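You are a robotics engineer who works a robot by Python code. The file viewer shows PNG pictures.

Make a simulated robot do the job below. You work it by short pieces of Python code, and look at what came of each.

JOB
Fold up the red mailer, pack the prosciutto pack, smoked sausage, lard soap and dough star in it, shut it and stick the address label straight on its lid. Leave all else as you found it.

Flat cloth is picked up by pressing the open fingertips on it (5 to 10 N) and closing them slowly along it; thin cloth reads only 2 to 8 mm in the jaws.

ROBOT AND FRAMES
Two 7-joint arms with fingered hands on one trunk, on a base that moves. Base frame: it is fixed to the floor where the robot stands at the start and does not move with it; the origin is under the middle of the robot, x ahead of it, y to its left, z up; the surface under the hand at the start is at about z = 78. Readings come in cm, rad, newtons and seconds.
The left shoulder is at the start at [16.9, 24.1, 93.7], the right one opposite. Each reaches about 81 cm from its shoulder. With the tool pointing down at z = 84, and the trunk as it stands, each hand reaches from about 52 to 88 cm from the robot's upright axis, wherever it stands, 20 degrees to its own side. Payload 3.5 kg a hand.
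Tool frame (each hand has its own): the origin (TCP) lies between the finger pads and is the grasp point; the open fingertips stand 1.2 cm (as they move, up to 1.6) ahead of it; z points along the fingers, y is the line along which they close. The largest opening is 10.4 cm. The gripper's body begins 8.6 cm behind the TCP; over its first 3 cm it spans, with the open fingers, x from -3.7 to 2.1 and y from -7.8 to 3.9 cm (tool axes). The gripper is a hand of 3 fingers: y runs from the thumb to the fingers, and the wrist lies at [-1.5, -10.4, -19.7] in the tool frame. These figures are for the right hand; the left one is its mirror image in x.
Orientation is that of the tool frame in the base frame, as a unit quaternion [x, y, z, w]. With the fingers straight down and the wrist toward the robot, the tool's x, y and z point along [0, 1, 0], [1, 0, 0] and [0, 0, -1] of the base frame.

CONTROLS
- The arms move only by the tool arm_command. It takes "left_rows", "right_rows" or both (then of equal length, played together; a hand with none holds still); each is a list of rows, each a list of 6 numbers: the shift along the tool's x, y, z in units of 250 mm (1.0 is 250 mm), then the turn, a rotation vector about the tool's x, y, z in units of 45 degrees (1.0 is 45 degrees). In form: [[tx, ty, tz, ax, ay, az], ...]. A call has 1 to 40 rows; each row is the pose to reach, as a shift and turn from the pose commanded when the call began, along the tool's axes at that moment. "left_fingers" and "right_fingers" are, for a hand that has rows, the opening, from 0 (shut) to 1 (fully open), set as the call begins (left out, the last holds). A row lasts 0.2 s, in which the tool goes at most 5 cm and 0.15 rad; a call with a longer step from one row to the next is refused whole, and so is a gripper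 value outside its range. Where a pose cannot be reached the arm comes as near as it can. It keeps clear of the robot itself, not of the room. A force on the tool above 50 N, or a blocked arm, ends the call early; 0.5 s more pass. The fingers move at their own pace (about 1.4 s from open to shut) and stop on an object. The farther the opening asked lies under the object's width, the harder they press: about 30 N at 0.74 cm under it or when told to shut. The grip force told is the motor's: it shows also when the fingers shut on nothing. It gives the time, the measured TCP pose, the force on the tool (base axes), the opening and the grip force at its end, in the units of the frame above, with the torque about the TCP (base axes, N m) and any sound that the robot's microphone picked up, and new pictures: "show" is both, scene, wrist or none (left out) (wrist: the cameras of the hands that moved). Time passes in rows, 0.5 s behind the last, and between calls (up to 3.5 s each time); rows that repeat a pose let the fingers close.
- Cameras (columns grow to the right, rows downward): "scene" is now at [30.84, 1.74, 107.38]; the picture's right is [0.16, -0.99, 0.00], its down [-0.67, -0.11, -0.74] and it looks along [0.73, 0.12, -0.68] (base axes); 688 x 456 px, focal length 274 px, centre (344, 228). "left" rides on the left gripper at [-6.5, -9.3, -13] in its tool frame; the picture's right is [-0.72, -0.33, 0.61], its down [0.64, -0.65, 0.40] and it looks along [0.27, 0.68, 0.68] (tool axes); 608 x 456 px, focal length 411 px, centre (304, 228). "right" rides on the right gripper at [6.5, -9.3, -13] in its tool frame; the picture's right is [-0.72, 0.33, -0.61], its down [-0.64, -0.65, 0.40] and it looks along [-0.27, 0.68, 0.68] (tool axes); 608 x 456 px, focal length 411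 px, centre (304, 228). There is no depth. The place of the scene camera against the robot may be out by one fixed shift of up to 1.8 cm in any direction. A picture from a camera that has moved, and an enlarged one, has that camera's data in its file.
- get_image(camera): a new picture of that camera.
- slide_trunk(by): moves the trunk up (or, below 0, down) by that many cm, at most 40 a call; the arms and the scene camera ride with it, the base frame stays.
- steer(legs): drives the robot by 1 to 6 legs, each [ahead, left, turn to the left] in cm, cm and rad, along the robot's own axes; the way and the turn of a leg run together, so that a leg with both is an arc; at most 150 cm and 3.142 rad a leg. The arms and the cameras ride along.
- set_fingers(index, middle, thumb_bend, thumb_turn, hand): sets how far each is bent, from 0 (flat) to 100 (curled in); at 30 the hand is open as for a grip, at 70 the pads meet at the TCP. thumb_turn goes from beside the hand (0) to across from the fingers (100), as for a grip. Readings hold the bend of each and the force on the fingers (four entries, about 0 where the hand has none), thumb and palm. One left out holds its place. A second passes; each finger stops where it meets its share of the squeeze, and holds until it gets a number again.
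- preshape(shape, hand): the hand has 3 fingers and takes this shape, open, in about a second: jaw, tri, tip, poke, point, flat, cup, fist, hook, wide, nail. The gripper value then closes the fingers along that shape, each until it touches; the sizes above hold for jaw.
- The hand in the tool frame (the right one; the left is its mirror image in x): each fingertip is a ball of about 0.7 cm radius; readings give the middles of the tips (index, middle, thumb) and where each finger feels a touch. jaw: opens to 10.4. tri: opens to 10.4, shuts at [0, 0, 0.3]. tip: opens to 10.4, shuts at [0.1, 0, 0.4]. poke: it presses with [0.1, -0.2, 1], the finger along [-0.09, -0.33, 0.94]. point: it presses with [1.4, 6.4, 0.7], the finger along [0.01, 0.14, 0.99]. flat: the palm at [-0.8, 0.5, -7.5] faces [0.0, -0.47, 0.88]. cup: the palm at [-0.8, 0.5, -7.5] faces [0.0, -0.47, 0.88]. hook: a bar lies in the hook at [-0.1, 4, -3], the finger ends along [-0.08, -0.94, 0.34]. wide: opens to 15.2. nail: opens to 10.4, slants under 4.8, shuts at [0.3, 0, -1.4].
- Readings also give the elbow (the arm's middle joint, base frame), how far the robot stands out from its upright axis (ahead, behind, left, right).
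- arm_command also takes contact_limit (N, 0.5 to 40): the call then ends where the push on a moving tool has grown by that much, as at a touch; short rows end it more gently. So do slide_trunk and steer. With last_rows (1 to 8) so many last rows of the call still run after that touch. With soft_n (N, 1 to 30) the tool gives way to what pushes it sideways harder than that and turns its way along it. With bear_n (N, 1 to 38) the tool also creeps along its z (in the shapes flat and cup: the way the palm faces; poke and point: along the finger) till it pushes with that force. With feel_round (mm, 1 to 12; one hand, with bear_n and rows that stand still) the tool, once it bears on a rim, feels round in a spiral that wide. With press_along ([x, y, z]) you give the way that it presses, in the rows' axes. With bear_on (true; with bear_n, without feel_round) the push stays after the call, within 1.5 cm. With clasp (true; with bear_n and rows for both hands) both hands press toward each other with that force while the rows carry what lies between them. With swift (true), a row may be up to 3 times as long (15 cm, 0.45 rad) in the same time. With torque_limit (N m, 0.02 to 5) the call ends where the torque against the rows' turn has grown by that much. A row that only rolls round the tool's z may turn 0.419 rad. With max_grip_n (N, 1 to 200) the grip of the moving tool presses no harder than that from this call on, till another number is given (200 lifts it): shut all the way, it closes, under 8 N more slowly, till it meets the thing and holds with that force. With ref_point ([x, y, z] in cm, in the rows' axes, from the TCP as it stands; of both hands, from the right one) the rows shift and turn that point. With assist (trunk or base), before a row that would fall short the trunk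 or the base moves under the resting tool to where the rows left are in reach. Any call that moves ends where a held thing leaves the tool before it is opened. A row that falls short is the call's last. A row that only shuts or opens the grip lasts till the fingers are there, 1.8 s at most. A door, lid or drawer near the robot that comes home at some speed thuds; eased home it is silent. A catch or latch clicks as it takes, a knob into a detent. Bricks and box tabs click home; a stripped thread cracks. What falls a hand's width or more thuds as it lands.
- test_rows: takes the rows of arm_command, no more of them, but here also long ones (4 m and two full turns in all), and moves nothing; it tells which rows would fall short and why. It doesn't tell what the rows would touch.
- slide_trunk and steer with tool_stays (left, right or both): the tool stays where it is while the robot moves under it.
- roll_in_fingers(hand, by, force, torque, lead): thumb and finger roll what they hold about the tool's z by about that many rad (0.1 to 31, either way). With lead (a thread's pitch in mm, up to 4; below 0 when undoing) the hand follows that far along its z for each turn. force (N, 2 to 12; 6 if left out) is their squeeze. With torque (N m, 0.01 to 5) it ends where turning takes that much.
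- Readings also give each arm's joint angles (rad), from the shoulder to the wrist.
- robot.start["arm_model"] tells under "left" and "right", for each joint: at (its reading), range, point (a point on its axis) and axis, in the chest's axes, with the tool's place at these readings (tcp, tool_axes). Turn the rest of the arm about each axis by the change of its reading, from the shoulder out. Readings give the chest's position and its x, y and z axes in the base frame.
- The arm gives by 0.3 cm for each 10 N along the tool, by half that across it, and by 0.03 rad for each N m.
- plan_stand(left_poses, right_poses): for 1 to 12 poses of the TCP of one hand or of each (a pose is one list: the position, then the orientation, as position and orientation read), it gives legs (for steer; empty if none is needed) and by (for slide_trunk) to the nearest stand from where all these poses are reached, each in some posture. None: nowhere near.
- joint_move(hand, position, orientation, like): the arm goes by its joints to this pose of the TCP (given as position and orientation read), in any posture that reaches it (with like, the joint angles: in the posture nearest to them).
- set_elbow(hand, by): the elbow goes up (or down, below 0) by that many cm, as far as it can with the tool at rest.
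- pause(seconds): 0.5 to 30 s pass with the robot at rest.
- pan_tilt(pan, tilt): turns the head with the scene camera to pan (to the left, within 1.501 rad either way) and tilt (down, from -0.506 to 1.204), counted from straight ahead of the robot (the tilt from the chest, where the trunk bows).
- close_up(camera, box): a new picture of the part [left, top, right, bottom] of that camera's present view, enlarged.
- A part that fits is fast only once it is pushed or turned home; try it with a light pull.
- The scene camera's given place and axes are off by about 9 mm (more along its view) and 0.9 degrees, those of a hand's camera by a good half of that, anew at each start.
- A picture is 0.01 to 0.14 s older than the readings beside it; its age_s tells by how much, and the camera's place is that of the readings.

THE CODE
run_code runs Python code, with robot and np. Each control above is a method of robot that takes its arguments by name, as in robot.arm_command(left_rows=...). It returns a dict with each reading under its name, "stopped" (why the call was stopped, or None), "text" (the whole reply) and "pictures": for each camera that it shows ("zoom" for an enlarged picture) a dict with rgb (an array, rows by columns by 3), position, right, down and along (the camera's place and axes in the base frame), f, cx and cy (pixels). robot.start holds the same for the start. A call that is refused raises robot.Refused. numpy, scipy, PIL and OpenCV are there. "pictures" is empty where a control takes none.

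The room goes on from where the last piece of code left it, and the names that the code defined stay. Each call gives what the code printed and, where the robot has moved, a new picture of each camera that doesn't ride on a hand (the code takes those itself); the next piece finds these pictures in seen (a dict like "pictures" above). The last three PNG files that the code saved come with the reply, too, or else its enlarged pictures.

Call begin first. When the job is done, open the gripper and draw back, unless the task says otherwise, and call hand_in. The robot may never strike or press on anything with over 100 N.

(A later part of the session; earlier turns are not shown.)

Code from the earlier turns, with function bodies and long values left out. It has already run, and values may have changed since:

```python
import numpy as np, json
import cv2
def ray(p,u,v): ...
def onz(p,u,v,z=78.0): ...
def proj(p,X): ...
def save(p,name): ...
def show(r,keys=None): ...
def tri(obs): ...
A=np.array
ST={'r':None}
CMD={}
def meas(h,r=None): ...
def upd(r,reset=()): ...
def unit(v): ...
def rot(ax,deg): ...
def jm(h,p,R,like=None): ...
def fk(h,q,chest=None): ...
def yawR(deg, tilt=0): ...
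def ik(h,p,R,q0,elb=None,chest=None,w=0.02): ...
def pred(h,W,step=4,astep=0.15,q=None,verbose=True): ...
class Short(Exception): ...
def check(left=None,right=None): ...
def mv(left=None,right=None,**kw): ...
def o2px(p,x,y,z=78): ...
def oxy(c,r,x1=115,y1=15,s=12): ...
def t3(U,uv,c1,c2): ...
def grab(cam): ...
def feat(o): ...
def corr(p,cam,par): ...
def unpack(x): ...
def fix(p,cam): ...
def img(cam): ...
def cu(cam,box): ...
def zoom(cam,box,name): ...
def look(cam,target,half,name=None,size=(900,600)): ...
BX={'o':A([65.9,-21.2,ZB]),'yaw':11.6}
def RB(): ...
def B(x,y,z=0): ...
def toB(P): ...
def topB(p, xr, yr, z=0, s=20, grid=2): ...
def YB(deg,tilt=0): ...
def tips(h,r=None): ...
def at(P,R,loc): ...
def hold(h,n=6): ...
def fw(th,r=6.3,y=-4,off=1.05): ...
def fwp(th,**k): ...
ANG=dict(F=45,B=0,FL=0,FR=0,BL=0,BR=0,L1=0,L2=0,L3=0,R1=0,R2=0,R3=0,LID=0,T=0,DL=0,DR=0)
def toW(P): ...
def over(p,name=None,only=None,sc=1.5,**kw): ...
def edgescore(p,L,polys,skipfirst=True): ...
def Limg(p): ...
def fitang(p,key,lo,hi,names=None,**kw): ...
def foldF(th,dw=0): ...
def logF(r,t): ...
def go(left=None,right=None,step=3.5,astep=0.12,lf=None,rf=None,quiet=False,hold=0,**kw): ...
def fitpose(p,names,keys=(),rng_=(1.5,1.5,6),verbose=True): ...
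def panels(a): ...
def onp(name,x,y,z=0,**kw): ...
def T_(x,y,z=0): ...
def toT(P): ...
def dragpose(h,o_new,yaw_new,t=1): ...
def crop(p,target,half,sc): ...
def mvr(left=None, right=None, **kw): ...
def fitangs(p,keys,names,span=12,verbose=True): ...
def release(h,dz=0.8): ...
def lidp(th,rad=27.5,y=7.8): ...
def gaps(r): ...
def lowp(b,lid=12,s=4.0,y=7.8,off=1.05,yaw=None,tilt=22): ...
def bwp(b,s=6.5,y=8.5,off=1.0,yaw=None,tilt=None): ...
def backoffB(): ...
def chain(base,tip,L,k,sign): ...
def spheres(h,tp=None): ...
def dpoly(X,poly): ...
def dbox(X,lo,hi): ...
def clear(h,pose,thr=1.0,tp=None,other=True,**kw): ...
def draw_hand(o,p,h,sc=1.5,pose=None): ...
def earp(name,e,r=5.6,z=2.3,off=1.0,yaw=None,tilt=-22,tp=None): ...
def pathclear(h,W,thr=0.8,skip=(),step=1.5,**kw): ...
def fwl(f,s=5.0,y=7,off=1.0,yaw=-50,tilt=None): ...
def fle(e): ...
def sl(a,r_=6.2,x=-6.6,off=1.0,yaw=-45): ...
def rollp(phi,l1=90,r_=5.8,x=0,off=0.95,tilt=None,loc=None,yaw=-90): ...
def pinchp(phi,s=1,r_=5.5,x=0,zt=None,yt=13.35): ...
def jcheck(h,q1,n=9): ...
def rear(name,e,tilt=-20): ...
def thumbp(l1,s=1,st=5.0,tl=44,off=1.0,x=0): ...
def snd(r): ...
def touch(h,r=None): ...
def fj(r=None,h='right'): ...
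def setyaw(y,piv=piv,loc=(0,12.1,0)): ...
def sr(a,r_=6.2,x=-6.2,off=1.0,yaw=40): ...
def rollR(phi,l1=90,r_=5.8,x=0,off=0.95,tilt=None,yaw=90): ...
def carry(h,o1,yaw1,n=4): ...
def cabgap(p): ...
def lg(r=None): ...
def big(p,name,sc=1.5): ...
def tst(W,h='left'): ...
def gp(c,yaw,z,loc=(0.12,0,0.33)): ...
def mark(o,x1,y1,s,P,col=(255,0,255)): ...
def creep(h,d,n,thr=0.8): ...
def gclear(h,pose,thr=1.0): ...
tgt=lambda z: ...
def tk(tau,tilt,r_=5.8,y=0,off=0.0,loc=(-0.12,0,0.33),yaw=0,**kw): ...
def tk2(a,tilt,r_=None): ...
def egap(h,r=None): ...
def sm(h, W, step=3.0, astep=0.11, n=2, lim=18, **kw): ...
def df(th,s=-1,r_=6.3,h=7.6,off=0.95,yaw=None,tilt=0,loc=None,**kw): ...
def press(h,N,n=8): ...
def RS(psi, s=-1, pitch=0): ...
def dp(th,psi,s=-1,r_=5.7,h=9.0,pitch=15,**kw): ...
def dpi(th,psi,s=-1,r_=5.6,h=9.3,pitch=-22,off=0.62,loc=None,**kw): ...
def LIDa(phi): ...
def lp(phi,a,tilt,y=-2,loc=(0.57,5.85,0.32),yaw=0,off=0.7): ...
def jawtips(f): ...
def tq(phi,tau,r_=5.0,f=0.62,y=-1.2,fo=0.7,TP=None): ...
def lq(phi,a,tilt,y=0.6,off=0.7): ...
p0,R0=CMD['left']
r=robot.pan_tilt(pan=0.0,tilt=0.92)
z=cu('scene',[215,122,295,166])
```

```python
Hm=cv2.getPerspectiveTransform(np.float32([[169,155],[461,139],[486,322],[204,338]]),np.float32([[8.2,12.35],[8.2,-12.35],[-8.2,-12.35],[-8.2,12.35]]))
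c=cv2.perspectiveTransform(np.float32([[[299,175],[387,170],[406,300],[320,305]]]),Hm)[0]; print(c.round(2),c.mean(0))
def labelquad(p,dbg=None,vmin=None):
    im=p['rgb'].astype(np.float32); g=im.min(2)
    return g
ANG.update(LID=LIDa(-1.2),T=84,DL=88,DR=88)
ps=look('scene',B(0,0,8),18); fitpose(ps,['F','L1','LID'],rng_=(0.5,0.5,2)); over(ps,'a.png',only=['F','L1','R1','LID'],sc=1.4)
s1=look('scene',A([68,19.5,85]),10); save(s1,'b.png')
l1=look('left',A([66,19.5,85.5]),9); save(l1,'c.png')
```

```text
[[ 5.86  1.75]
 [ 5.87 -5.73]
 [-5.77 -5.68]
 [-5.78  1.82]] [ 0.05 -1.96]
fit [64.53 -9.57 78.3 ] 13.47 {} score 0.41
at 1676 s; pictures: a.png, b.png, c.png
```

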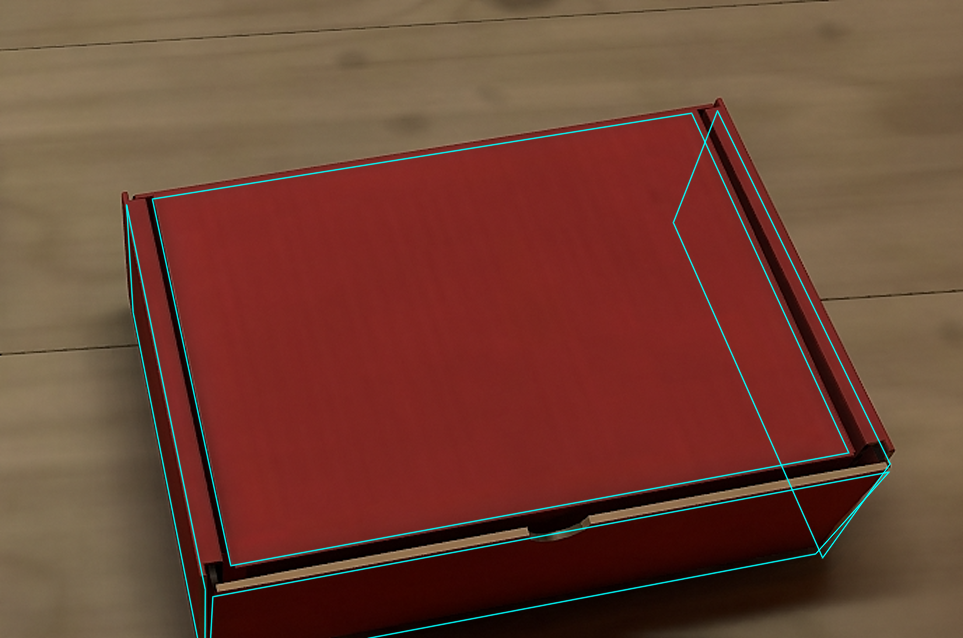

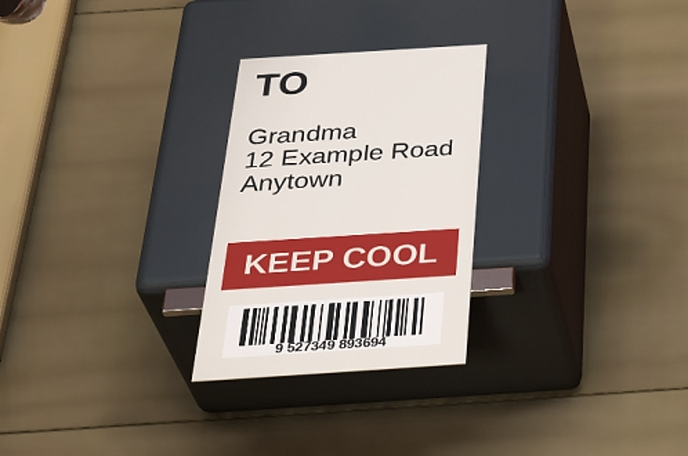

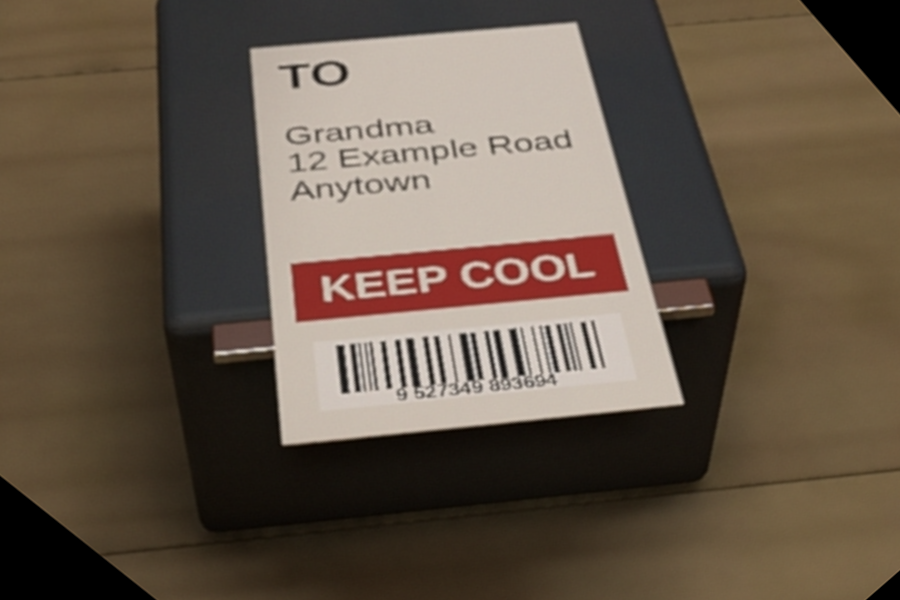

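```python
cs={'FL':((192,381),(282,445)),'FR':((466,363),(684,404)),'BR':((487,44),(578,22)),'BL':((240,59),(250,48)),'barL':((163,315),(215,361)),'barR':((513,294),(713,314))}
LC={}
for k,(a,b) in cs.items():
    X,e=tri([(s1,*a),(l1,*b)]); LC[k]=X; print(k,X.round(2),e)
ex=unit((LC['BL']+LC['BR']-LC['FL']-LC['FR'])*[1,1,0]); lyaw=np.degrees(np.arctan2(ex[1],ex[0])); Fm=(LC['FL']+LC['FR'])/2
print(lyaw,Fm,np.linalg.norm(LC['FL']-LC['FR']),np.linalg.norm(LC['FL']-LC['BL']),'overhang',((LC['barL']+LC['barR'])/2-Fm)@ex)
print(toT(Fm))
for tilt in (60,70):
    R=yawR(lyaw,tilt); q=at(Fm+ex*1.2,R,(0.1,0,0.35))
    cam=q[0]+R@A([-6.5,-9.3,-13]); wr=q[0]+R@A([1.5,-10.4,-19.7]); print(tilt,'cam',toT(cam).round(1),'wrist',toT(wr).round(1))
    tst([(q[0]-ex*7+[0,0,6],R),(q[0]-ex*6,R),q],'left')
    R2=yawR(BX['yaw'],tilt); q2=at(B(-4.6,-2,12),R2,(0.1,0,0.35)); tst([(q[0]-ex*7+[0,0,6],R),q2],'left')
```

```text
FL [62.63 22.71 85.31] [array([0.8, 1.7]), array([-1.3, -2.6])]
FR [63.47 15.09 85.41] [array([0.8, 2.5]), array([-1.5, -3.6])]
BR [74.76 16.43 85.5 ] [array([1.1, 1.5]), array([-1.4, -2. ])]
BL [73.92 24.05 85.46] [array([0.7, 0.7]), array([-0.9, -0.9])]
barL [64.84 24.17 85.12] [array([1. , 1.5]), array([-1.4, -2.2])]
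barR [65.96 14.22 85.14] [array([0.8, 2. ]), array([-1.3, -2.7])]
6.757847260959923 [63.05 18.9  85.36] 7.66558802936891 11.373339635247143 overhang 2.3685418486536496
[13.82 41.16  7.36]
60 cam [-1.2 34.6  6. ] wrist [-7.5 42.6  8.4]
True  q [-0.2  -0.18  0.02  1.42 -0.03  0.54 -0.14] elb [ 17.  17. 100.] cab 39 41
False left hand would fall short: row 11, 12 (row 11: the arm would meet the robot's body; short by 3.3 cm and 0.017 rad; no clear posture reaches the last pose from here; it does with the base 0.0 cm ahead and -10.0 to the left; it does with the tool turned by [-0.262, 0.314, -0.314] rad about the base axes; with assist the robot looks for a place from which the rows are in reach)
left fingertips at the last pose, as now bent (base frame): [[63.5, -12.6, 95.4], [63.2, -10.9, 95.4], [57.5, -13.4, 85.3]] q [ 0.42 -0.39 -1.57  0.79  1.86  1.61 -1.21] elb [ 32.   9. 104.] cab 49 74
70 cam [-0.7 34.6  3.2] wrist [-7.4 42.6  4.4]
True  q [-0.11 -0.13 -0.02  1.18  0.02  0.87 -0.16] elb [ 20.  19. 100.] cab 38 41
False left hand would fall short: row 11, 12, 13 (row 11: the arm would meet the robot's body; short by 1.1 cm and 0.0 rad; no clear posture reaches the last pose from here; it does with the base -7.1 cm ahead and -7.1 to the left and the trunk moved by -15.0; with assist the robot looks for a place from which the rows are in reach)
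left fingertips at the last pose, as now bent (base frame): [[62.6, -12.8, 95.8], [62.3, -11.1, 95.8], [58.4, -13.2, 84.8]] q [ 0.4  -0.39 -1.57  0.68  1.69  1.62 -1.11] elb [ 31.   9. 104.] cab 49 72
at 1683 s; pictures: scene
```

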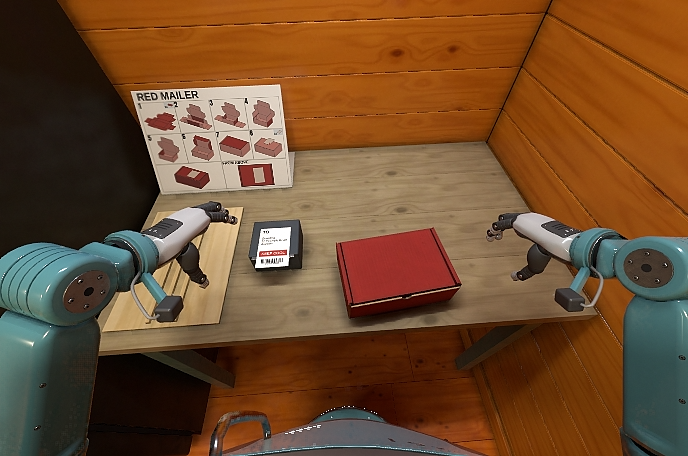

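```python
LOCP=A([0.1,0,0.35])
def Rplace(dl,pitch):
    R=yawR(BX['yaw'],90-pitch); return rot(R[:,1],-dl)@R
for dl in (20,30,40):
    R=yawR(lyaw-dl,68); q=at(Fm+ex*1.1,R,LOCP); zt=unit(R[:,2]*[1,1,0])
    cam=q[0]+R@A([-6.5,-9.3,-13]); wr=q[0]+R@A([1.5,-10.4,-19.7]); print('--',dl,'cam',toT(cam).round(1),'wrist',toT(wr).round(1))
    tst([(q[0]-zt*7+[0,0,6],R),(q[0]-zt*6,R),q],'left')
    R2=Rplace(dl,20); q2=at(B(-4.7,-2,11),R2,LOCP)
    print((RB().T@R2)[:,2].round(2),'cam',toT(q2[0]+R2@A([-6.5,-9.3,-13])).round(1),clear('left',q2,2.5,tp=[[-0.6,0.7,0.4],[1.1,0.7,0.4],[0,-0.8,0.3]]))
    tst([(q[0]-zt*7+[0,0,8],R),(q2[0]+[0,0,4],R2),q2],'left')
```

```text
-- 20 cam [-2.2 40.4  3.7] wrist [-5.7 50.2  5.2]
True  q [-0.05  0.28 -0.39  1.23  0.28  0.82 -0.02] elb [ 21.  30. 100.] cab 26 34
[ 0.88 -0.34 -0.32] cam [-9.3  6.6  7.6] {'F': 'thumb2 0.4', 'LID': 'thumb2 0.7', 'T': 'thumb2 0.6'}
False left hand would fall short: row 12, 13 (row 12: the arm would meet the robot's body; short by 2.3 cm and 0.017 rad; no clear posture reaches the last pose from here; it does with the base 0.0 cm ahead and -10.0 to the left; it does with the tool turned by [0.052, 0.524, -0.07] rad about the base axes; with assist the robot looks for a place from which the rows are in reach)
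left fingertips at the last pose, as now bent (base frame): [[62.3, -12.8, 94.9], [62.6, -11.1, 94.7], [58.3, -13.1, 83.8]] q [ 0.16 -0.39 -0.92  0.63  0.78  1.27 -0.7 ] elb [ 27.  10. 103.] cab 48 68
-- 30 cam [-2.1 43.4  3.7] wrist [-3.8 53.6  5.2]
True  q [ 0.06  0.45 -0.6   1.16  0.35  0.89  0.09] elb [ 24.  35. 102.] cab 23 30
[ 0.81 -0.5  -0.3 ] cam [-9.7  9.1  7.6] {'F': 'thumb2 0.3', 'LID': 'thumb2 0.7', 'T': 'thumb2 0.6'}
False left hand would fall short: row 13 (row 13: the arm would meet the robot's body; short by 2.0 cm and 0.0 rad; the last pose is in reach with the trunk moved by -10.0 cm; with assist the robot looks for a place from which the rows are in reach)
left fingertips at the last pose, as now bent (base frame): [[62.2, -12.8, 94.9], [62.7, -11.2, 94.7], [58.3, -13.1, 83.8]] q [ 0.05 -0.36 -0.67  0.79  0.35  1.06 -0.43] elb [ 25.  11. 102.] cab 46 65
-- 40 cam [-1.5 46.3  3.7] wrist [-1.4 56.7  5.2]
True  q [ 0.2   0.54 -0.79  1.05  0.34  1.    0.23] elb [ 27.  37. 103.] cab 21 27
[ 0.72 -0.64 -0.26] cam [-9.6 11.7  7.5] {'F': 'thumb2 0.2', 'LID': 'thumb2 0.6', 'T': 'thumb2 0.5'}
True  q [ 0.13 -0.21 -0.86  0.85  0.49  1.02 -0.31] elb [ 26.  15. 101.] cab 43 62
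at 1695 s; pictures: scene
```

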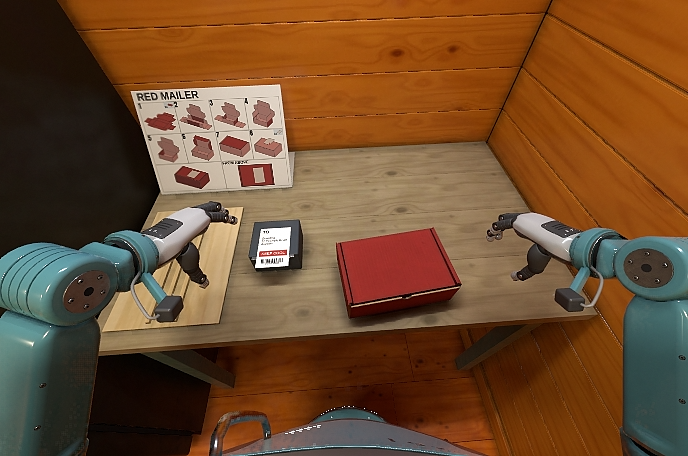

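```python
ps=img('scene'); print('board corners',toT(onz(ps,219,323,79.5)).round(1),toT(onz(ps,243,207,79.5)).round(1),toT(onz(ps,104,331,79.5)).round(1))
DLT=28; Rp=yawR(lyaw-DLT,62); Pp=Fm+ex*1.15; Pp[2]=85.6; qp=at(Pp,Rp,LOCP); zt=unit(Rp[:,2]*[1,1,0])
for nm,loc in [('wrist',[1.5,-10.4,-19.7]),('cam',[-6.5,-9.3,-13]),('body',[0,-7.8,-9])]: print(nm,toT(qp[0]+Rp@A(loc)).round(1))
W=[(qp[0]-zt*7+[0,0,9],yawR(lyaw-DLT,45)),(qp[0]-zt*6+[0,0,3],Rp)]
tst(W,'left')
r=sm('left',W,lf=0.32); show(r)
r=mv(left=(qp[0]-zt*5.5,Rp),step=1.0,contact_limit=6,quiet=True)
s1=look('scene',Fm,14,'a.png'); l1=look('left',Fm+ex*1.5,7,'b.png')
```

```text
board corners [ 3.7 53.3  1.5] [39.1 53.6  1.5] [ 3.7 78.6  1.5]
wrist [-4.3 53.   7.8]
cam [-2.4 42.9  5.7]
body [ 4.4 46.7  5.1]
True  q [-0.23  0.61 -0.48  1.61  0.5   0.66 -0.07] elb [ 16.  39. 104.] cab 17 28
left done; least elbow gap 16.9 elb [14.23, 21.96, 100.42]
L p=[58.4  21.14 88.7 ] F=[-0.5 -0.3 -0.1] w=3.16 ff=[0.1 0.  0.1 0.  0.  0. ] elb=[ 14.23  21.96 100.42]
R p=[ 60.58 -28.03  97.31] F=[ 0.1  0.7 -0.8] w=6.47 ff=[0.  0.  0.  0.  0.  0.1] elb=[ 24.32 -32.84 100.32]
left joints allow a turn about the tool's z of: [5.236, 0.0]
stops so far: 3
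at 1706 s; pictures: scene, a.png, b.png
```

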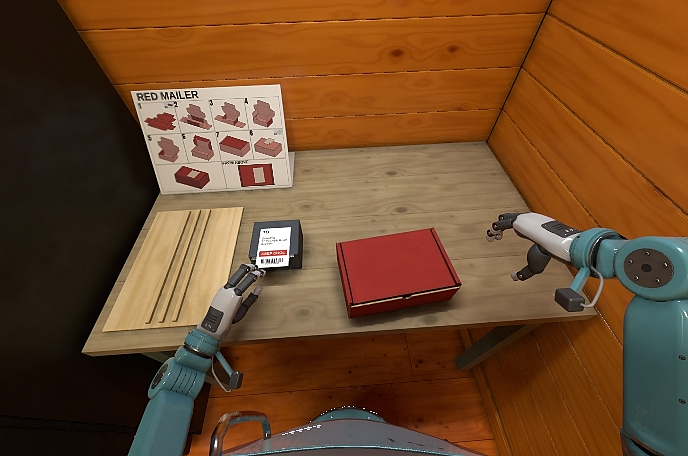

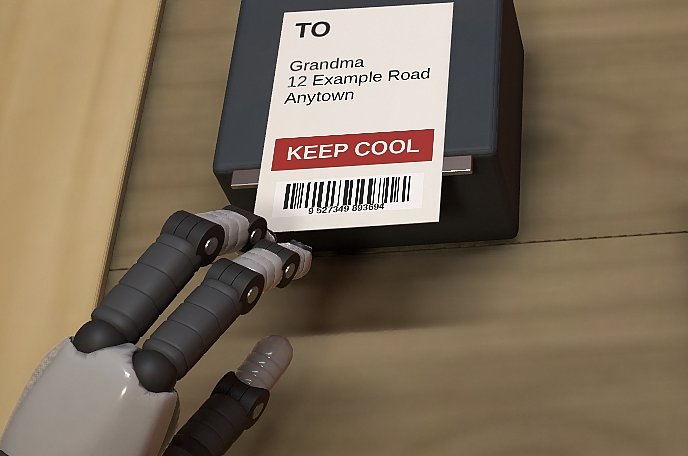

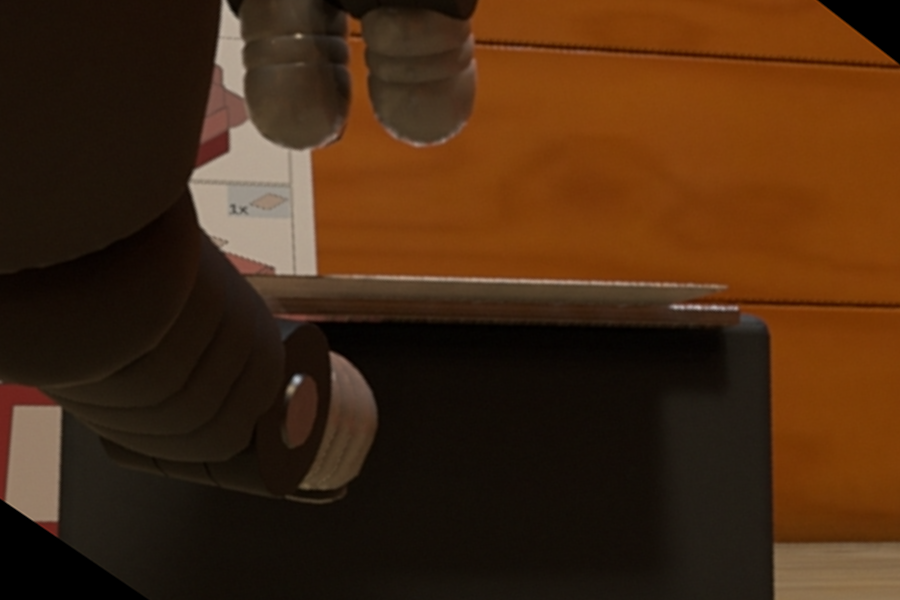

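```python
X,e=tri([(s1,439,221),(l1,726,287)]); print(X.round(2),e, 'cam z',l1['position'])
o,d=ray(l1,726,287); t=(LC['FR']-o)@d; print((o+t*d).round(2))
Pp[2]=(o+t*d)[2]; qp=at(Pp,Rp,LOCP)
r=mv(left=[(qp[0]-zt*2.5,Rp),qp],step=0.8,contact_limit=5,hold=1)
print(((tips('left')-Fm)@A([ex,[-ex[1],ex[0],0],[0,0,1]]).T).round(2))
s1=look('scene',Fm,10,'a.png'); l1=look('left',Fm+ex*1.5,6,'b.png')
```

```text
[63.47 15.05 85.5 ] [array([1.3, 0.5]), array([-3.5, -1.3])] cam z [41.58 20.75 83.13]
[63.43 15.   85.48]
L p=[63.9  18.97 85.64] F=[-0.4  0.5  0.4] w=3.16 ff=[0.  0.  0.1 0.1 0.  0. ] elb=[19.91 22.56 99.29]
R p=[ 60.58 -28.02  97.3 ] F=[-0.9  0.   0. ] w=6.47 ff=[0.  0.  0.  0.  0.  0.1] elb=[ 24.32 -32.84 100.32]
left joints allow a turn about the tool's z of: [5.411, -0.175]
stops so far: 3
[[ 1.86 -1.17  2.19]
 [ 2.64  0.33  2.18]
 [ 0.12  0.33 -2.  ]]
at 1708 s; pictures: scene, a.png, b.png
```

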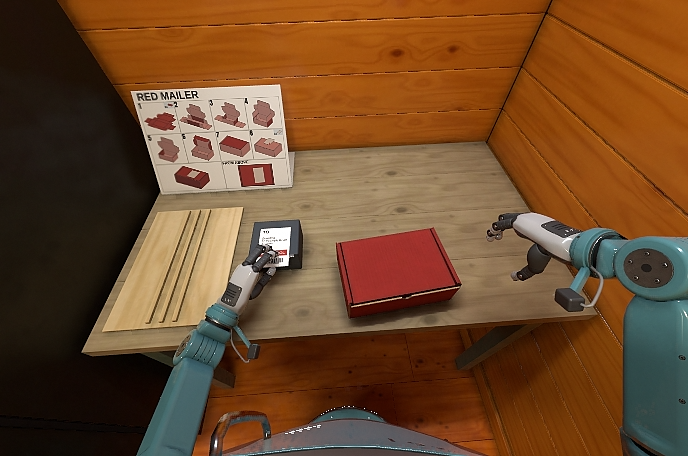

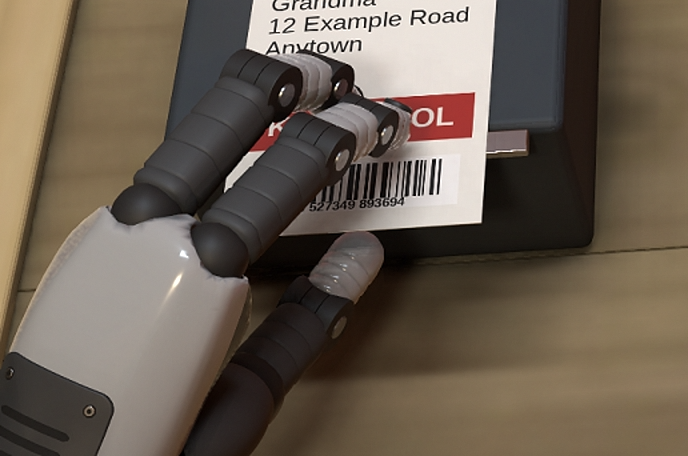

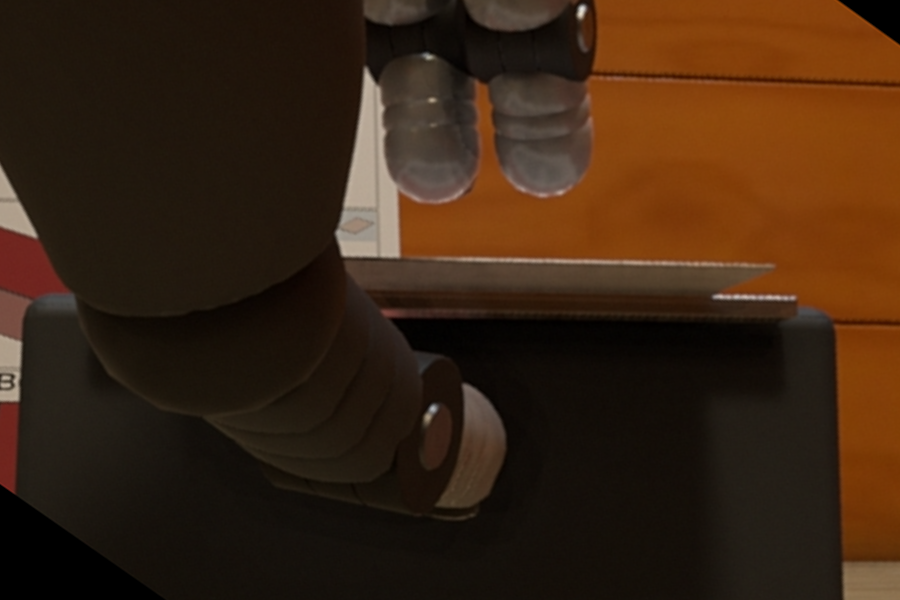

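```python
qp=(qp[0]+ex*0.3,Rp)
r=mv(left=qp,quiet=True,hold=1)
r=mv(left=qp,lf=0,max_grip_n=7,hold=8)
Mx=A([ex,[-ex[1],ex[0],0],[0,0,1]])
print(((tips('left')-Fm)@Mx.T).round(2),r['left_gripper_force'],r.get('left_touch'))
s1=look('scene',Fm+ex*4,11,'a.png'); l1=look('left',Fm+ex*1.5,6,'b.png')
```

```text
L p=[64.33 19.03 85.81] F=[-0.3 -0.1  2.3] w=0.07 ff=[7.7 2.  0.  0.  7.3 0.1] elb=[20.64 22.55 99.4 ]
R p=[ 60.58 -28.03  97.3 ] F=[0.1 0.1 0. ] w=6.47 ff=[0.1 0.  0.  0.  0.  0. ] elb=[ 24.32 -32.84 100.32]
left joints allow a turn about the tool's z of: [5.411, -0.175]
stops so far: 3
[[ 1.63 -0.87  0.8 ]
 [ 2.46  0.66  0.89]
 [ 1.23  0.   -0.41]] 6.9 [[-0.56, 0.19, 0.61], [1.28, 0.3, 0.84], [0.03, -0.72, -1.16]]
at 1712 s; pictures: scene, a.png, b.png
```

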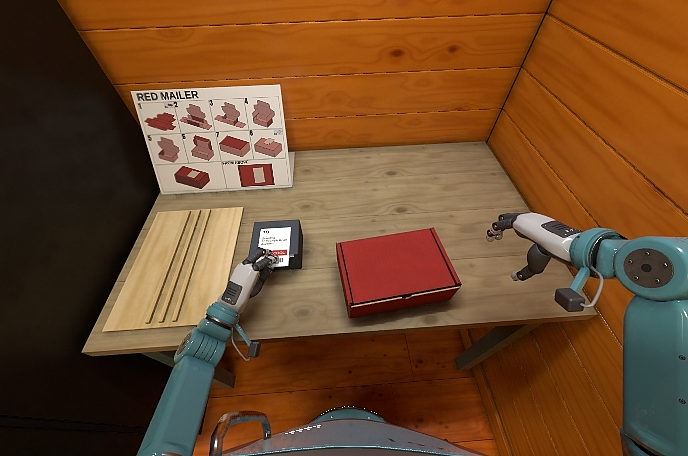

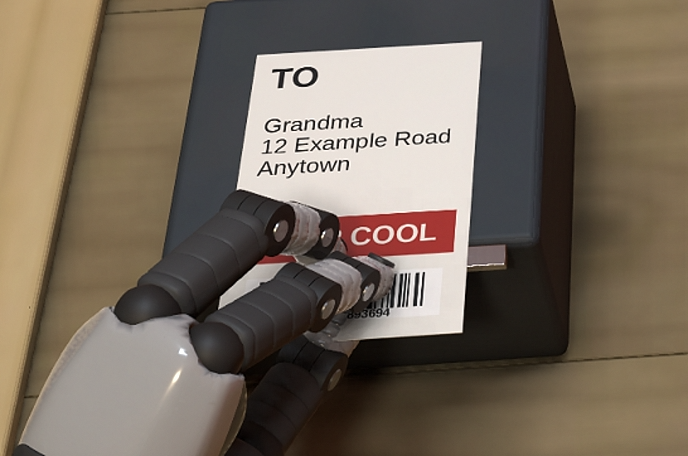

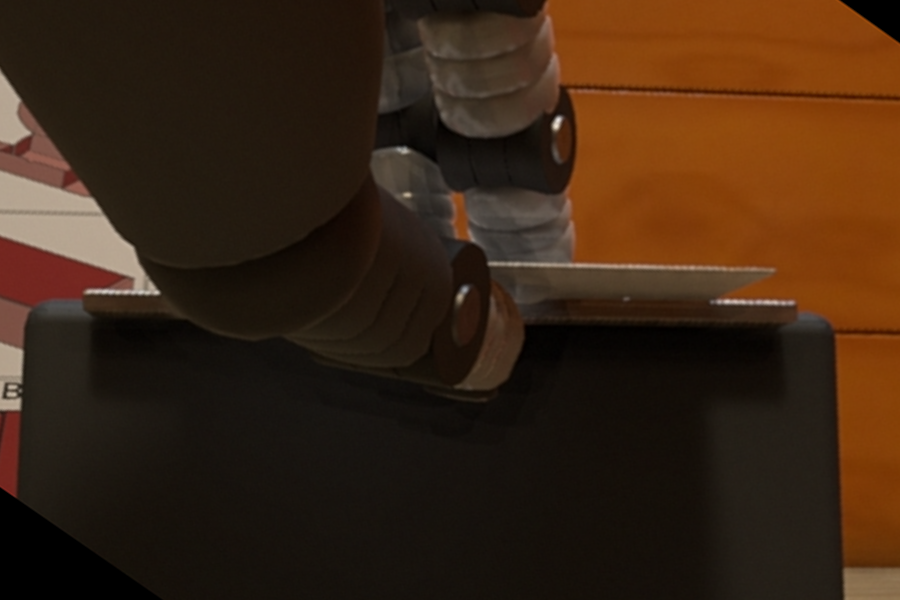

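```python
for k in range(4):
    r=mvr(left=(CMD['left'][0]-ex*0.35+[0,0,0.2],Rp),hold=1,quiet=True)
    print(k,(Mx@A(r['left_force'])).round(1),r['left_width'],r['left_finger forces'],r.get('left_touch'),snd(r))
    if np.linalg.norm(r['left_force'])>8: break
s1=look('scene',Fm+ex*3,11,'a.png'); l1=look('left',Fm+ex*0.5,6,'b.png')
```

```text
0 [0.4 0.5 2.7] 0.07 [6.6, 2.3, 0.1, 0.1, 6.6, 0.1] [[-0.61, 0.21, 0.63], [1.32, 0.38, 0.77], [-0.03, -0.63, -0.94]] []
1 [0.8 0.3 1.7] 0.07 [5.2, 3.0, 0.2, 0.1, 7.2, 0.0] [[-0.62, 0.08, 0.63], [1.38, 0.35, 0.85], [-0.12, -0.79, -0.88]] []
2 [ 0.3 -0.4  1.1] 0.07 [4.7, 2.7, 0.1, 0.0, 6.4, 0.0] [[-0.6, 0.1, 0.6], [1.3, 0.26, 0.82], [-0.06, -0.62, -0.76]] []
3 [0.  0.  1.3] 0.07 [4.3, 2.3, 0.1, 0.0, 6.1, 0.0] [[-0.56, -0.05, 0.6], [1.19, 0.26, 0.57], [-0.18, -0.52, -0.65]] []
at 1715 s; pictures: scene, a.png, b.png
```

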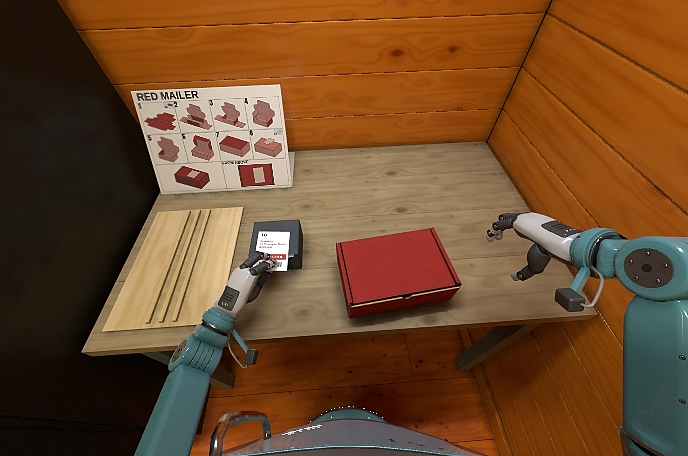

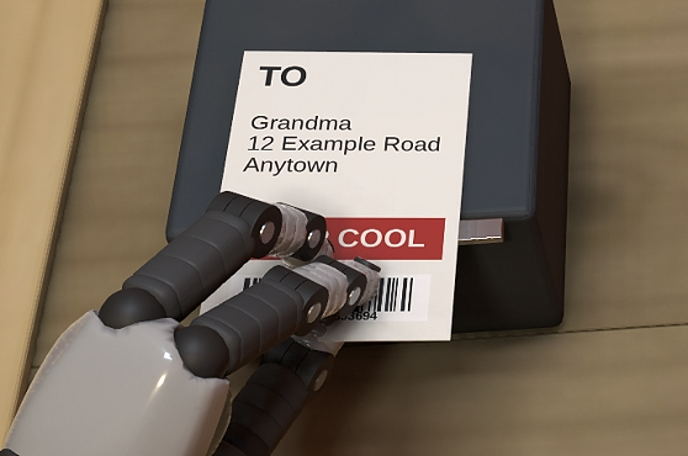

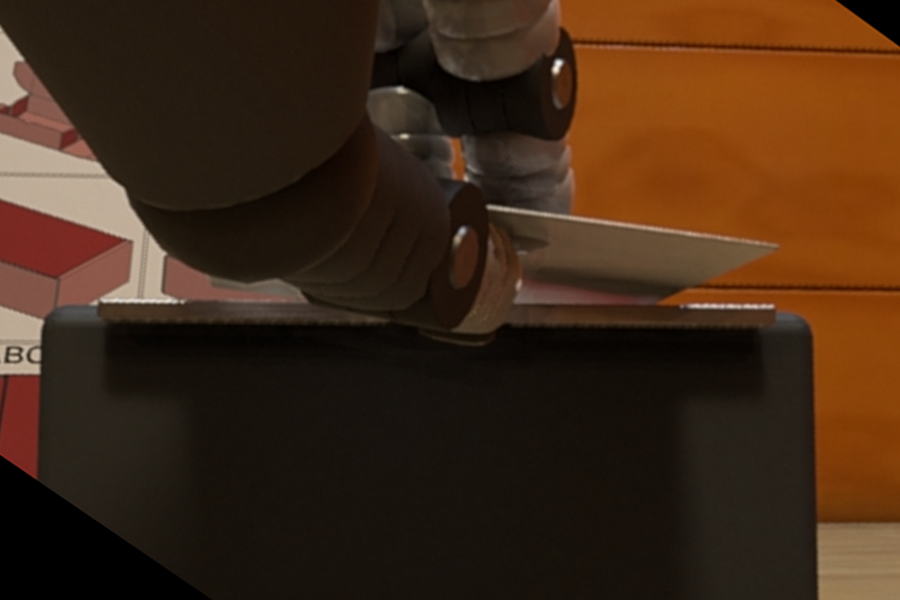

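```python
P0=CMD['left'][0]+CMD['left'][1]@LOCP
for k,(dz,tl) in enumerate([(0.8,65),(1.8,69),(3.0,73),(4.5,76),(6.5,77)]):
    r=mvr(left=at(P0-ex*0.1*k+[0,0,dz],yawR(lyaw-DLT,tl),LOCP),step=0.7,astep=0.04,quiet=True)
    print(k,(Mx@A(r['left_force'])).round(1),r['left_width'],r['left_finger forces'],r.get('left_touch'),snd(r))
Pn=P0+[0,0,6.5]
s1=look('scene',Pn+ex*4,11,'a.png'); l1=look('left',Pn+ex*3,8,'b.png')
```

```text
0 [ 0.2  0.2 -0.5] 0.0 [3.5, 1.7, 0.1, 0.0, 5.1, 0.0] [[-0.58, -0.11, 0.51], [1.19, 0.04, 0.45], [-0.11, -0.19, 0.11]] []
1 [-0.3  0.9  0.9] 0.0 [3.5, 1.6, 0.1, 0.0, 4.9, 0.1] [[-0.64, -0.11, 0.42], [1.19, 0.1, 0.41], [-0.14, -0.1, 0.15]] []
2 [ 0.2 -0.5  0.5] 0.0 [3.5, 1.5, 0.0, 0.0, 5.2, 0.0] [[-0.55, -0.1, 0.41], [1.2, 0.18, 0.26], [-0.08, -0.08, 0.26]] []
3 [ 0.   1.1 -0.5] 0.0 [3.6, 1.5, 0.1, 0.0, 5.1, 0.0] [[-0.6, -0.09, 0.36], [1.17, 0.07, 0.36], [-0.02, -0.12, 0.36]] []
4 [ 0.5  1.6 -1.2] 0.0 [3.6, 1.5, 0.0, 0.1, 5.1, 0.0] [[-0.68, -0.12, 0.4], [1.21, 0.05, 0.36], [-0.15, -0.15, 0.31]] []
at 1719 s; pictures: scene, a.png, b.png
```

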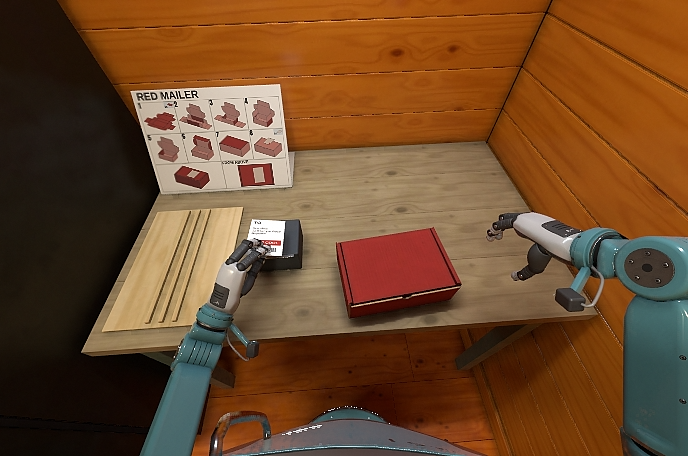

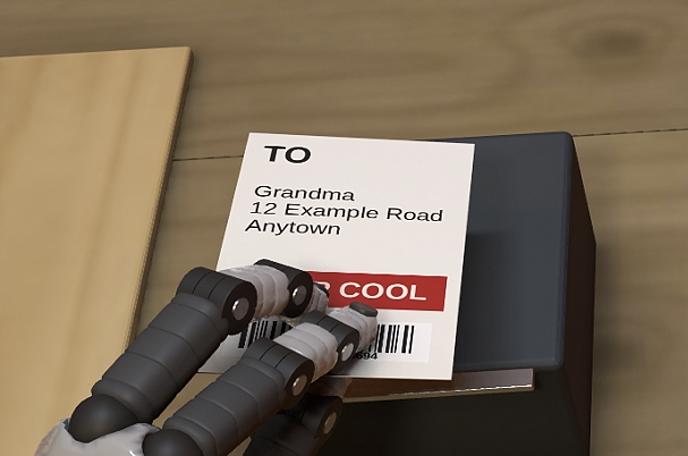

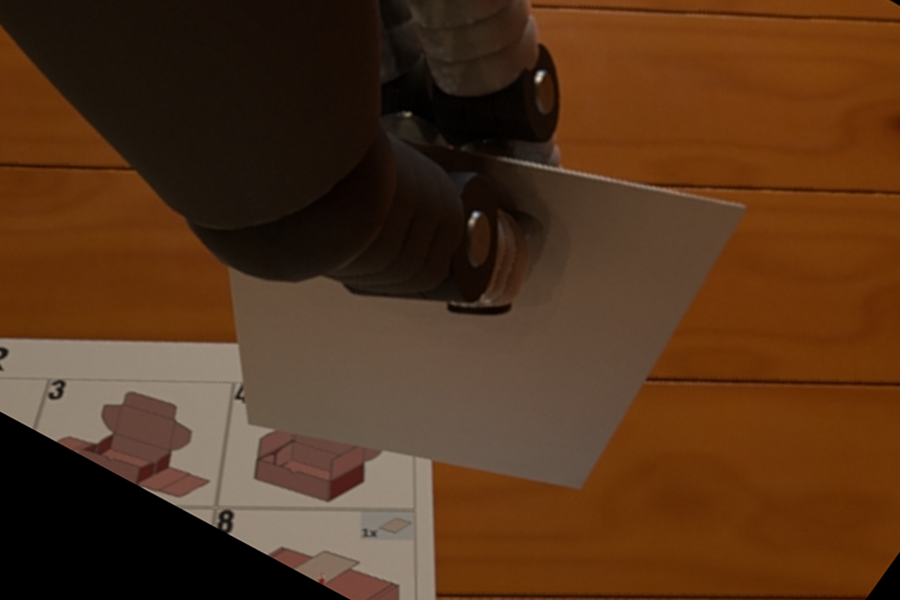

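```python
from scipy.optimize import least_squares
from scipy.spatial.transform import Rotation as Rot_
LW,LL=7.62,11.43
LCO={'FL':(-LL/2,LW/2,0),'FR':(-LL/2,-LW/2,0),'BR':(LL/2,-LW/2,0),'BL':(LL/2,LW/2,0)}
def fitlabel(obs,c0,R0):
    def f(x):
        R=Rot_.from_rotvec(x[3:]).as_matrix()@R0
        return np.concatenate([(proj(p,c0+x[:3]+R@A(LCO[k]))-A(uv))/p['f']*np.linalg.norm(c0-A(p['position'])) for p,k,uv in obs])
    s=least_squares(f,np.zeros(6)); return c0+s.x[:3],Rot_.from_rotvec(s.x[3:]).as_matrix()@R0,s.fun.round(2)
obs=[(s1,'FR',(451,379)),(s1,'BR',(474,143)),(s1,'BL',(248,132)),(l1,'FR',(746,207)),(l1,'BR',(581,489)),(l1,'BL',(249,425))]
for i in range(3): print(obs[i][1],tri([(obs[i][0],*obs[i][2]),(obs[i+3][0],*obs[i+3][2])]))
c,RL,res=fitlabel(obs,Pn+ex*4,Mx.T); print(c,RL.round(3),res)
pt,Rt=meas('left'); LH={'c':Rt.T@(c-pt),'R':Rt.T@RL}; print(LH['c'].round(2),LH['R'].round(3))
print('pinch in label frame',(RL.T@(pt+Rt@LOCP-c)).round(2))
```

```text
FR (array([61.73, 14.88, 92.64]), [array([-0., -0.]), array([0.1, 0. ])])
BR (array([72.81, 16.66, 90.44]), [array([-0.4, -0.1]), array([0.6, 0.2])])
BL (array([71.87, 24.09, 91.8 ]), [array([-0.3,  0. ]), array([0.5, 0.1])])
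[66.8  19.49 92.22] [[ 0.97 -0.12  0.21]
 [ 0.15  0.98 -0.15]
 [-0.19  0.18  0.96]] [-0.   -0.   -0.01  0.   -0.01 -0.    0.    0.    0.02  0.    0.01  0.01]
[2.09 0.13 3.87] [[ 0.49  0.87 -0.06]
 [-0.    0.07  1.  ]
 [ 0.87 -0.49  0.04]]
pinch in label frame [-4.04  0.   -0.14]
at 1719 s; pictures: none, as the robot has not moved
```

```python
r=robot.preshape(shape='poke',hand='right'); upd(r); print(r['right_fingertips'],r['left_finger forces'])
PK=A(r['right_fingertips'][0])
Rr=YB(55,22); print('finger dir',(RB().T@Rr@A([-0.09,-0.33,0.94])).round(2))
qw=at(B(4.5,-14,14.5),Rr,PK); qpz=at(B(4.6,-2,9.2),Rr,PK)
tst([qw],'right'); tst([qw,qpz],'right'); print(pathclear('right',[qw],thr=3))
r=sm('right',[qw])
r=robot.slide_trunk(by=-8,tool_stays='both'); upd(r,['left','right']); show(r); print(r['chest position'],egap('right'),egap('left'))
def labelpose(pitch,lift=0,dx=0.0,dy=0.0,dyaw=0.0,zl=8.17):
    RLw=Rot_.from_euler('z',BX['yaw']+dyaw,degrees=True).as_matrix()@Rot_.from_euler('y',pitch,degrees=True).as_matrix()
    far=B(0.15+LL/2+dx,-1.96+dy,zl+lift); cw=far-RLw@A([LL/2,0,0])
    Rt=RLw@LH['R'].T; return (cw-Rt@LH['c'],Rt)
for pitch in (16,18,20):
    q=labelpose(pitch); print(pitch,toB(q[0]).round(1),(RB().T@q[1])[:,2].round(2),clear('left',q,2.5,other=False)); tst([labelpose(pitch,5),q],'left')
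tst([qpz],'right')
```

```text
[[0.27, 0.33, 0.44], [-0.89, -0.31, -4.22], [1.24, 0.14, -3.8]] [3.6, 1.5, 0.1, 0.1, 5.1, 0.0]
finger dir [ 0.1  -0.01 -1.  ]
True  q [ 0.51  0.35  0.08  1.26  1.27 -1.46 -1.29] elb [ 40. -35. 105.] cab 93 101
True  q [ 0.38  0.15 -0.05  1.37  1.11 -1.26 -1.24] elb [ 37. -29. 102.] cab 87 89
{}
right done; least elbow gap 25.0 elb [39.3, -35.69, 105.34]
L p=[62.51 18.94 92.93] F=[ 0.8 -0.4  0. ] w=0.0 ff=[3.6 1.5 0.  0.  5.  0. ] elb=[15.85 23.62 92.4 ]
R p=[ 72.18 -22.59  92.99] F=[1.3 0.6 0.6] w=0.0 ff=[0.  0.1 0.1 0.  0.  0. ] elb=[ 40.98 -37.04  98.37]
stops so far: 3
[23.2, -1.04, 121.84] 23.94464159767204 32.57137652265501
16 [-3.9 -1.9 10.8] [ 0.85 -0.49 -0.2 ] {'F': 'thumb2 -0.3', 'LID': 'thumb2 0.2', 'T': 'thumb2 0.2'}
False left hand would fall short: row 3, 4, 5, 6, 7, 8 (row 3: the arm would meet the robot's body; short by 3.3 cm and 0.017 rad; the last pose is in reach with the trunk moved by -5.0 cm; with assist the robot looks for a place from which the rows are in reach)
left fingertips at the last pose, as now bent (base frame): [[61.4, -13.0, 89.4], [61.8, -11.3, 89.3], [61.2, -12.6, 88.4]] q [-0.2  -0.39 -0.39  1.38  2.72 -0.73 -2.99] elb [19. 10. 95.] cab 46 60
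18 [-3.8 -1.9 11.2] [ 0.84 -0.49 -0.23] {'F': 'thumb2 0.2', 'LID': 'thumb2 0.7', 'T': 'thumb2 0.6'}
False left hand would fall short: row 3, 4, 5, 6, 7, 8 (row 3: the arm would meet the robot's body; short by 4.3 cm and 0.035 rad; the last pose is in reach with the trunk moved by -5.0 cm; with assist the robot looks for a place from which the rows are in reach)
left fingertips at the last pose, as now bent (base frame): [[61.5, -12.9, 89.8], [61.9, -11.3, 89.6], [61.3, -12.6, 88.7]] q [-0.21 -0.39 -0.4   1.42  2.73 -0.68 -2.99] elb [18. 10. 95.] cab 46 60
20 [-3.7 -1.9 11.5] [ 0.83 -0.49 -0.26] {'F': 'thumb2 0.7', 'LID': 'thumb2 1.1', 'T': 'thumb2 1.1'}
False left hand would fall short: row 2, 3, 4, 5, 6, 7, 8 (row 2: the arm would meet the robot's body; short by 1.1 cm and 0.017 rad; another posture of the arm reaches the last pose; with assist the robot looks for a place from which the rows are in reach)
left fingertips at the last pose, as now bent (base frame): [[61.7, -12.9, 90.1], [62.0, -11.2, 89.9], [61.4, -12.5, 89.1]] q [-0.23 -0.39 -0.42  1.46  2.74 -0.62 -2.99] elb [18. 10. 95.] cab 46 60
True  q [ 0.42  0.25 -0.1   1.68  1.13 -1.34 -0.94] elb [ 38. -32.  94.] cab 90 89
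at 1727 s; pictures: scene
```

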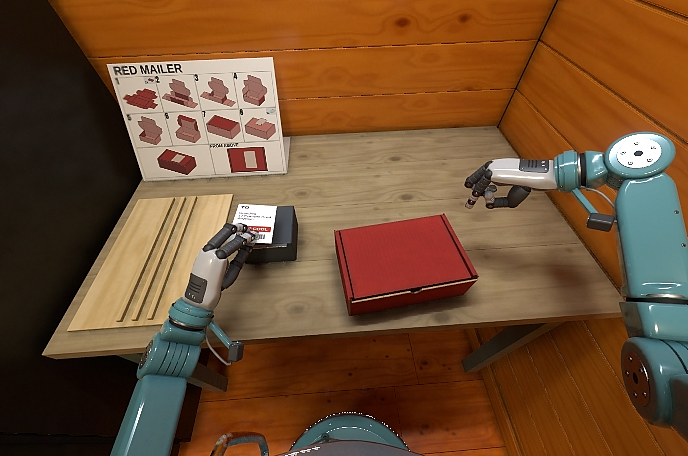

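```python
def pl(q): return [*map(float,q[0]),*map(float,Rot_.from_matrix(q[1]).as_quat())]
def back(q,d): return (q[0]-unit(q[1][:,2]*[1,1,0])*d,q[1])
Lp=[labelpose(19,7),labelpose(19,2),labelpose(19),back(labelpose(19),5)]
r=robot.plan_stand(left_poses=[pl(q) for q in Lp],right_poses=[pl(qw),pl(qpz)]); print(r['text'])
# same test by shifting the target instead of the base
for dx,dy,dz in [(7,0,0),(7,0,4),(10,0,4),(7,3,0),(7,3,4),(5,4,4)]:
    sh=A([dx,dy,dz]); W=[(q[0]+sh,q[1]) for q in Lp]
    ok,t=check(left=W); q=pred('left',W[:3],verbose=False); print(dx,dy,dz,ok,t[:110] if not ok else '',q.round(2))
```

```text
legs: [[0.0, -7.5, 0.0]]
by: 0.0
7 0 0 False left hand would fall short: row 2, 3, 4, 5, 6, 7, 8, 9, 10 (row 2: the arm would meet the robot's body; short  [ 0.03 -0.39 -0.36  1.26  2.82 -0.61 -2.99]
7 0 4 False left hand would fall short: row 3, 4, 5, 6, 7, 8, 9, 10 (row 3: the arm would meet the robot's body; short by  [-0.01 -0.39 -0.41  1.43  2.8  -0.48 -2.99]
10 0 4 False left hand would fall short: row 3, 4, 5, 6, 7, 8, 9, 10 (row 3: the arm would meet the robot's body; short by  [ 0.1  -0.39 -0.38  1.33  2.84 -0.48 -2.99]
7 3 0 False left hand would fall short: row 3, 4, 5, 6, 7, 8, 9 (row 3: the arm would meet the robot's body; short by 4.6  [-0.01 -0.39 -0.32  1.3   2.81 -0.62 -2.99]
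7 3 4 False left hand would fall short: row 3, 4, 5, 6, 7, 8, 9 (row 3: the arm would meet the robot's body; short by 4.8  [-0.05 -0.39 -0.37  1.47  2.79 -0.49 -2.99]
5 4 4 False left hand would fall short: row 2, 3, 4, 5, 6, 7, 8, 9 (row 2: the arm would meet the robot's body; short by 1 [-0.13 -0.39 -0.38  1.54  2.77 -0.5  -2.99]
at 1727 s; pictures: scene
```

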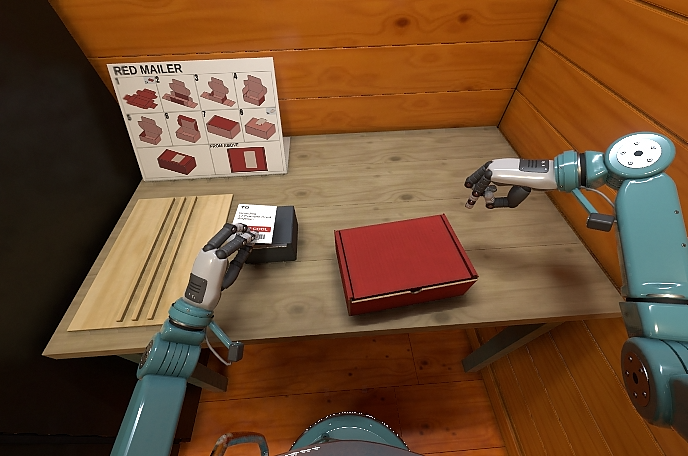

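```python
qn=A(ST['r']['left_joint angles']); p0,R0=CMD['left']
Pa=(A([59,17,101.]),R0)
qa=pred('left',[Pa],verbose=False); print(qa.round(2))
Pb=labelpose(19,12); Pb=(Pb[0]+A([0,19,0]),Pb[1]); print(Pb[0])
qb,e,ea,pts=ik('left',Pb[0],Pb[1],A([-0.1,0.25,-0.6,1.8,0.3,0.5,0.0]),elb=A([22,29,94.])); print(qb.round(2),e,ea,pts[3])
for t in np.linspace(0,1,9):
    P,R,pts=fk('left',qa+(qb-qa)*t); cs_=A([P+R@(LH['c']+LH['R']@A(v)) for v in LCO.values()]); cam=P+R@A([-6.5,-9.3,-13])
    print('%.2f'%t,P.round(0),'label min z %.0f max x %.0f'%(cs_[:,2].min(),cs_[:,0].max()),'cam',cam.round(0),'elb',pts[3].round(0))
for q in Lp:
    qq,e,ea,pts=ik('left',q[0],q[1],qb,elb=A([27,22,96.])); print(qq.round(2),round(e,2),pts[3].round(0),pts[5].round(0))
```

```text
[-0.4   0.08  0.04  2.23  2.35 -0.48 -2.15]
[ 61.33   6.74 101.63]
[-0.08  0.34 -0.72  2.18  1.35  0.59 -1.18] 0.0010780381680372466 2.8266663955273072e-05 [19.89 31.08 92.67]
0.00 [ 59.  17. 101.] label min z 99 max x 69 cam [43. 16. 95.] elb [12. 25. 94.]
0.12 [ 60.  15. 100.] label min z 96 max x 70 cam [44. 14. 95.] elb [13. 26. 94.]
0.25 [61. 13. 99.] label min z 94 max x 71 cam [44. 12. 95.] elb [14. 27. 93.]
0.38 [62. 11. 98.] label min z 93 max x 72 cam [45. 10. 95.] elb [15. 27. 93.]
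0.50 [63. 10. 98.] label min z 93 max x 72 cam [45.  9. 95.] elb [16. 28. 93.]
0.62 [63.  9. 98.] label min z 93 max x 72 cam [46.  7. 96.] elb [17. 29. 93.]
0.75 [63.  8. 99.] label min z 94 max x 72 cam [46.  5. 96.] elb [18. 30. 93.]
0.88 [ 62.   7. 100.] label min z 96 max x 72 cam [46.  4. 97.] elb [19. 30. 93.]
1.00 [ 61.   7. 102.] label min z 98 max x 72 cam [45.  3. 97.] elb [20. 31. 93.]
[ 0.24 -0.06 -1.2   1.55  1.26  1.02 -1.18] 0.0 [29. 19. 92.] [40. -7. 91.]
[ 0.25 -0.08 -1.21  1.35  1.17  1.09 -0.99] 0.0 [29. 18. 92.] [40. -7. 86.]
[ 0.25 -0.1  -1.22  1.25  1.14  1.13 -0.92] 0.0 [29. 18. 92.] [40. -7. 84.]
[ 0.22  0.01 -1.36  1.39  1.2   1.24 -1.01] 0.0 [28. 21. 92.] [36. -5. 84.]
at 1727 s; pictures: none, as the robot has not moved
```

```python
r=mvr(left=Pa,step=1.5,quiet=True); print(r['left_joint angles'],r['left_finger forces'])
r=jm('left',Pb[0],Pb[1],like=qb); print(r['left_joint angles'])
ok,t=check(left=list(Lp)); print(ok,t)
s1=look('scene',meas('left')[0]+[4,0,-1],12,'a.png')
```

```text
[-0.4, 0.077, 0.042, 2.236, 2.327, -0.475, -2.122] [3.6, 1.5, 0.0, 0.0, 5.2, 0.0]
Traceback (most recent call last):
  File "code270", line 2, in <module>
    r=jm('left',Pb[0],Pb[1],like=qb); print(r['left_joint angles'])
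  File "code8", line 71, in jm
    r=robot.joint_move(hand=h,position=[float(x) for x in p],orientation=Rot.from_matrix(R).as_quat().tolist(),**kw)
Refused: it found no way there; nothing moved
at 1728 s; pictures: scene
```

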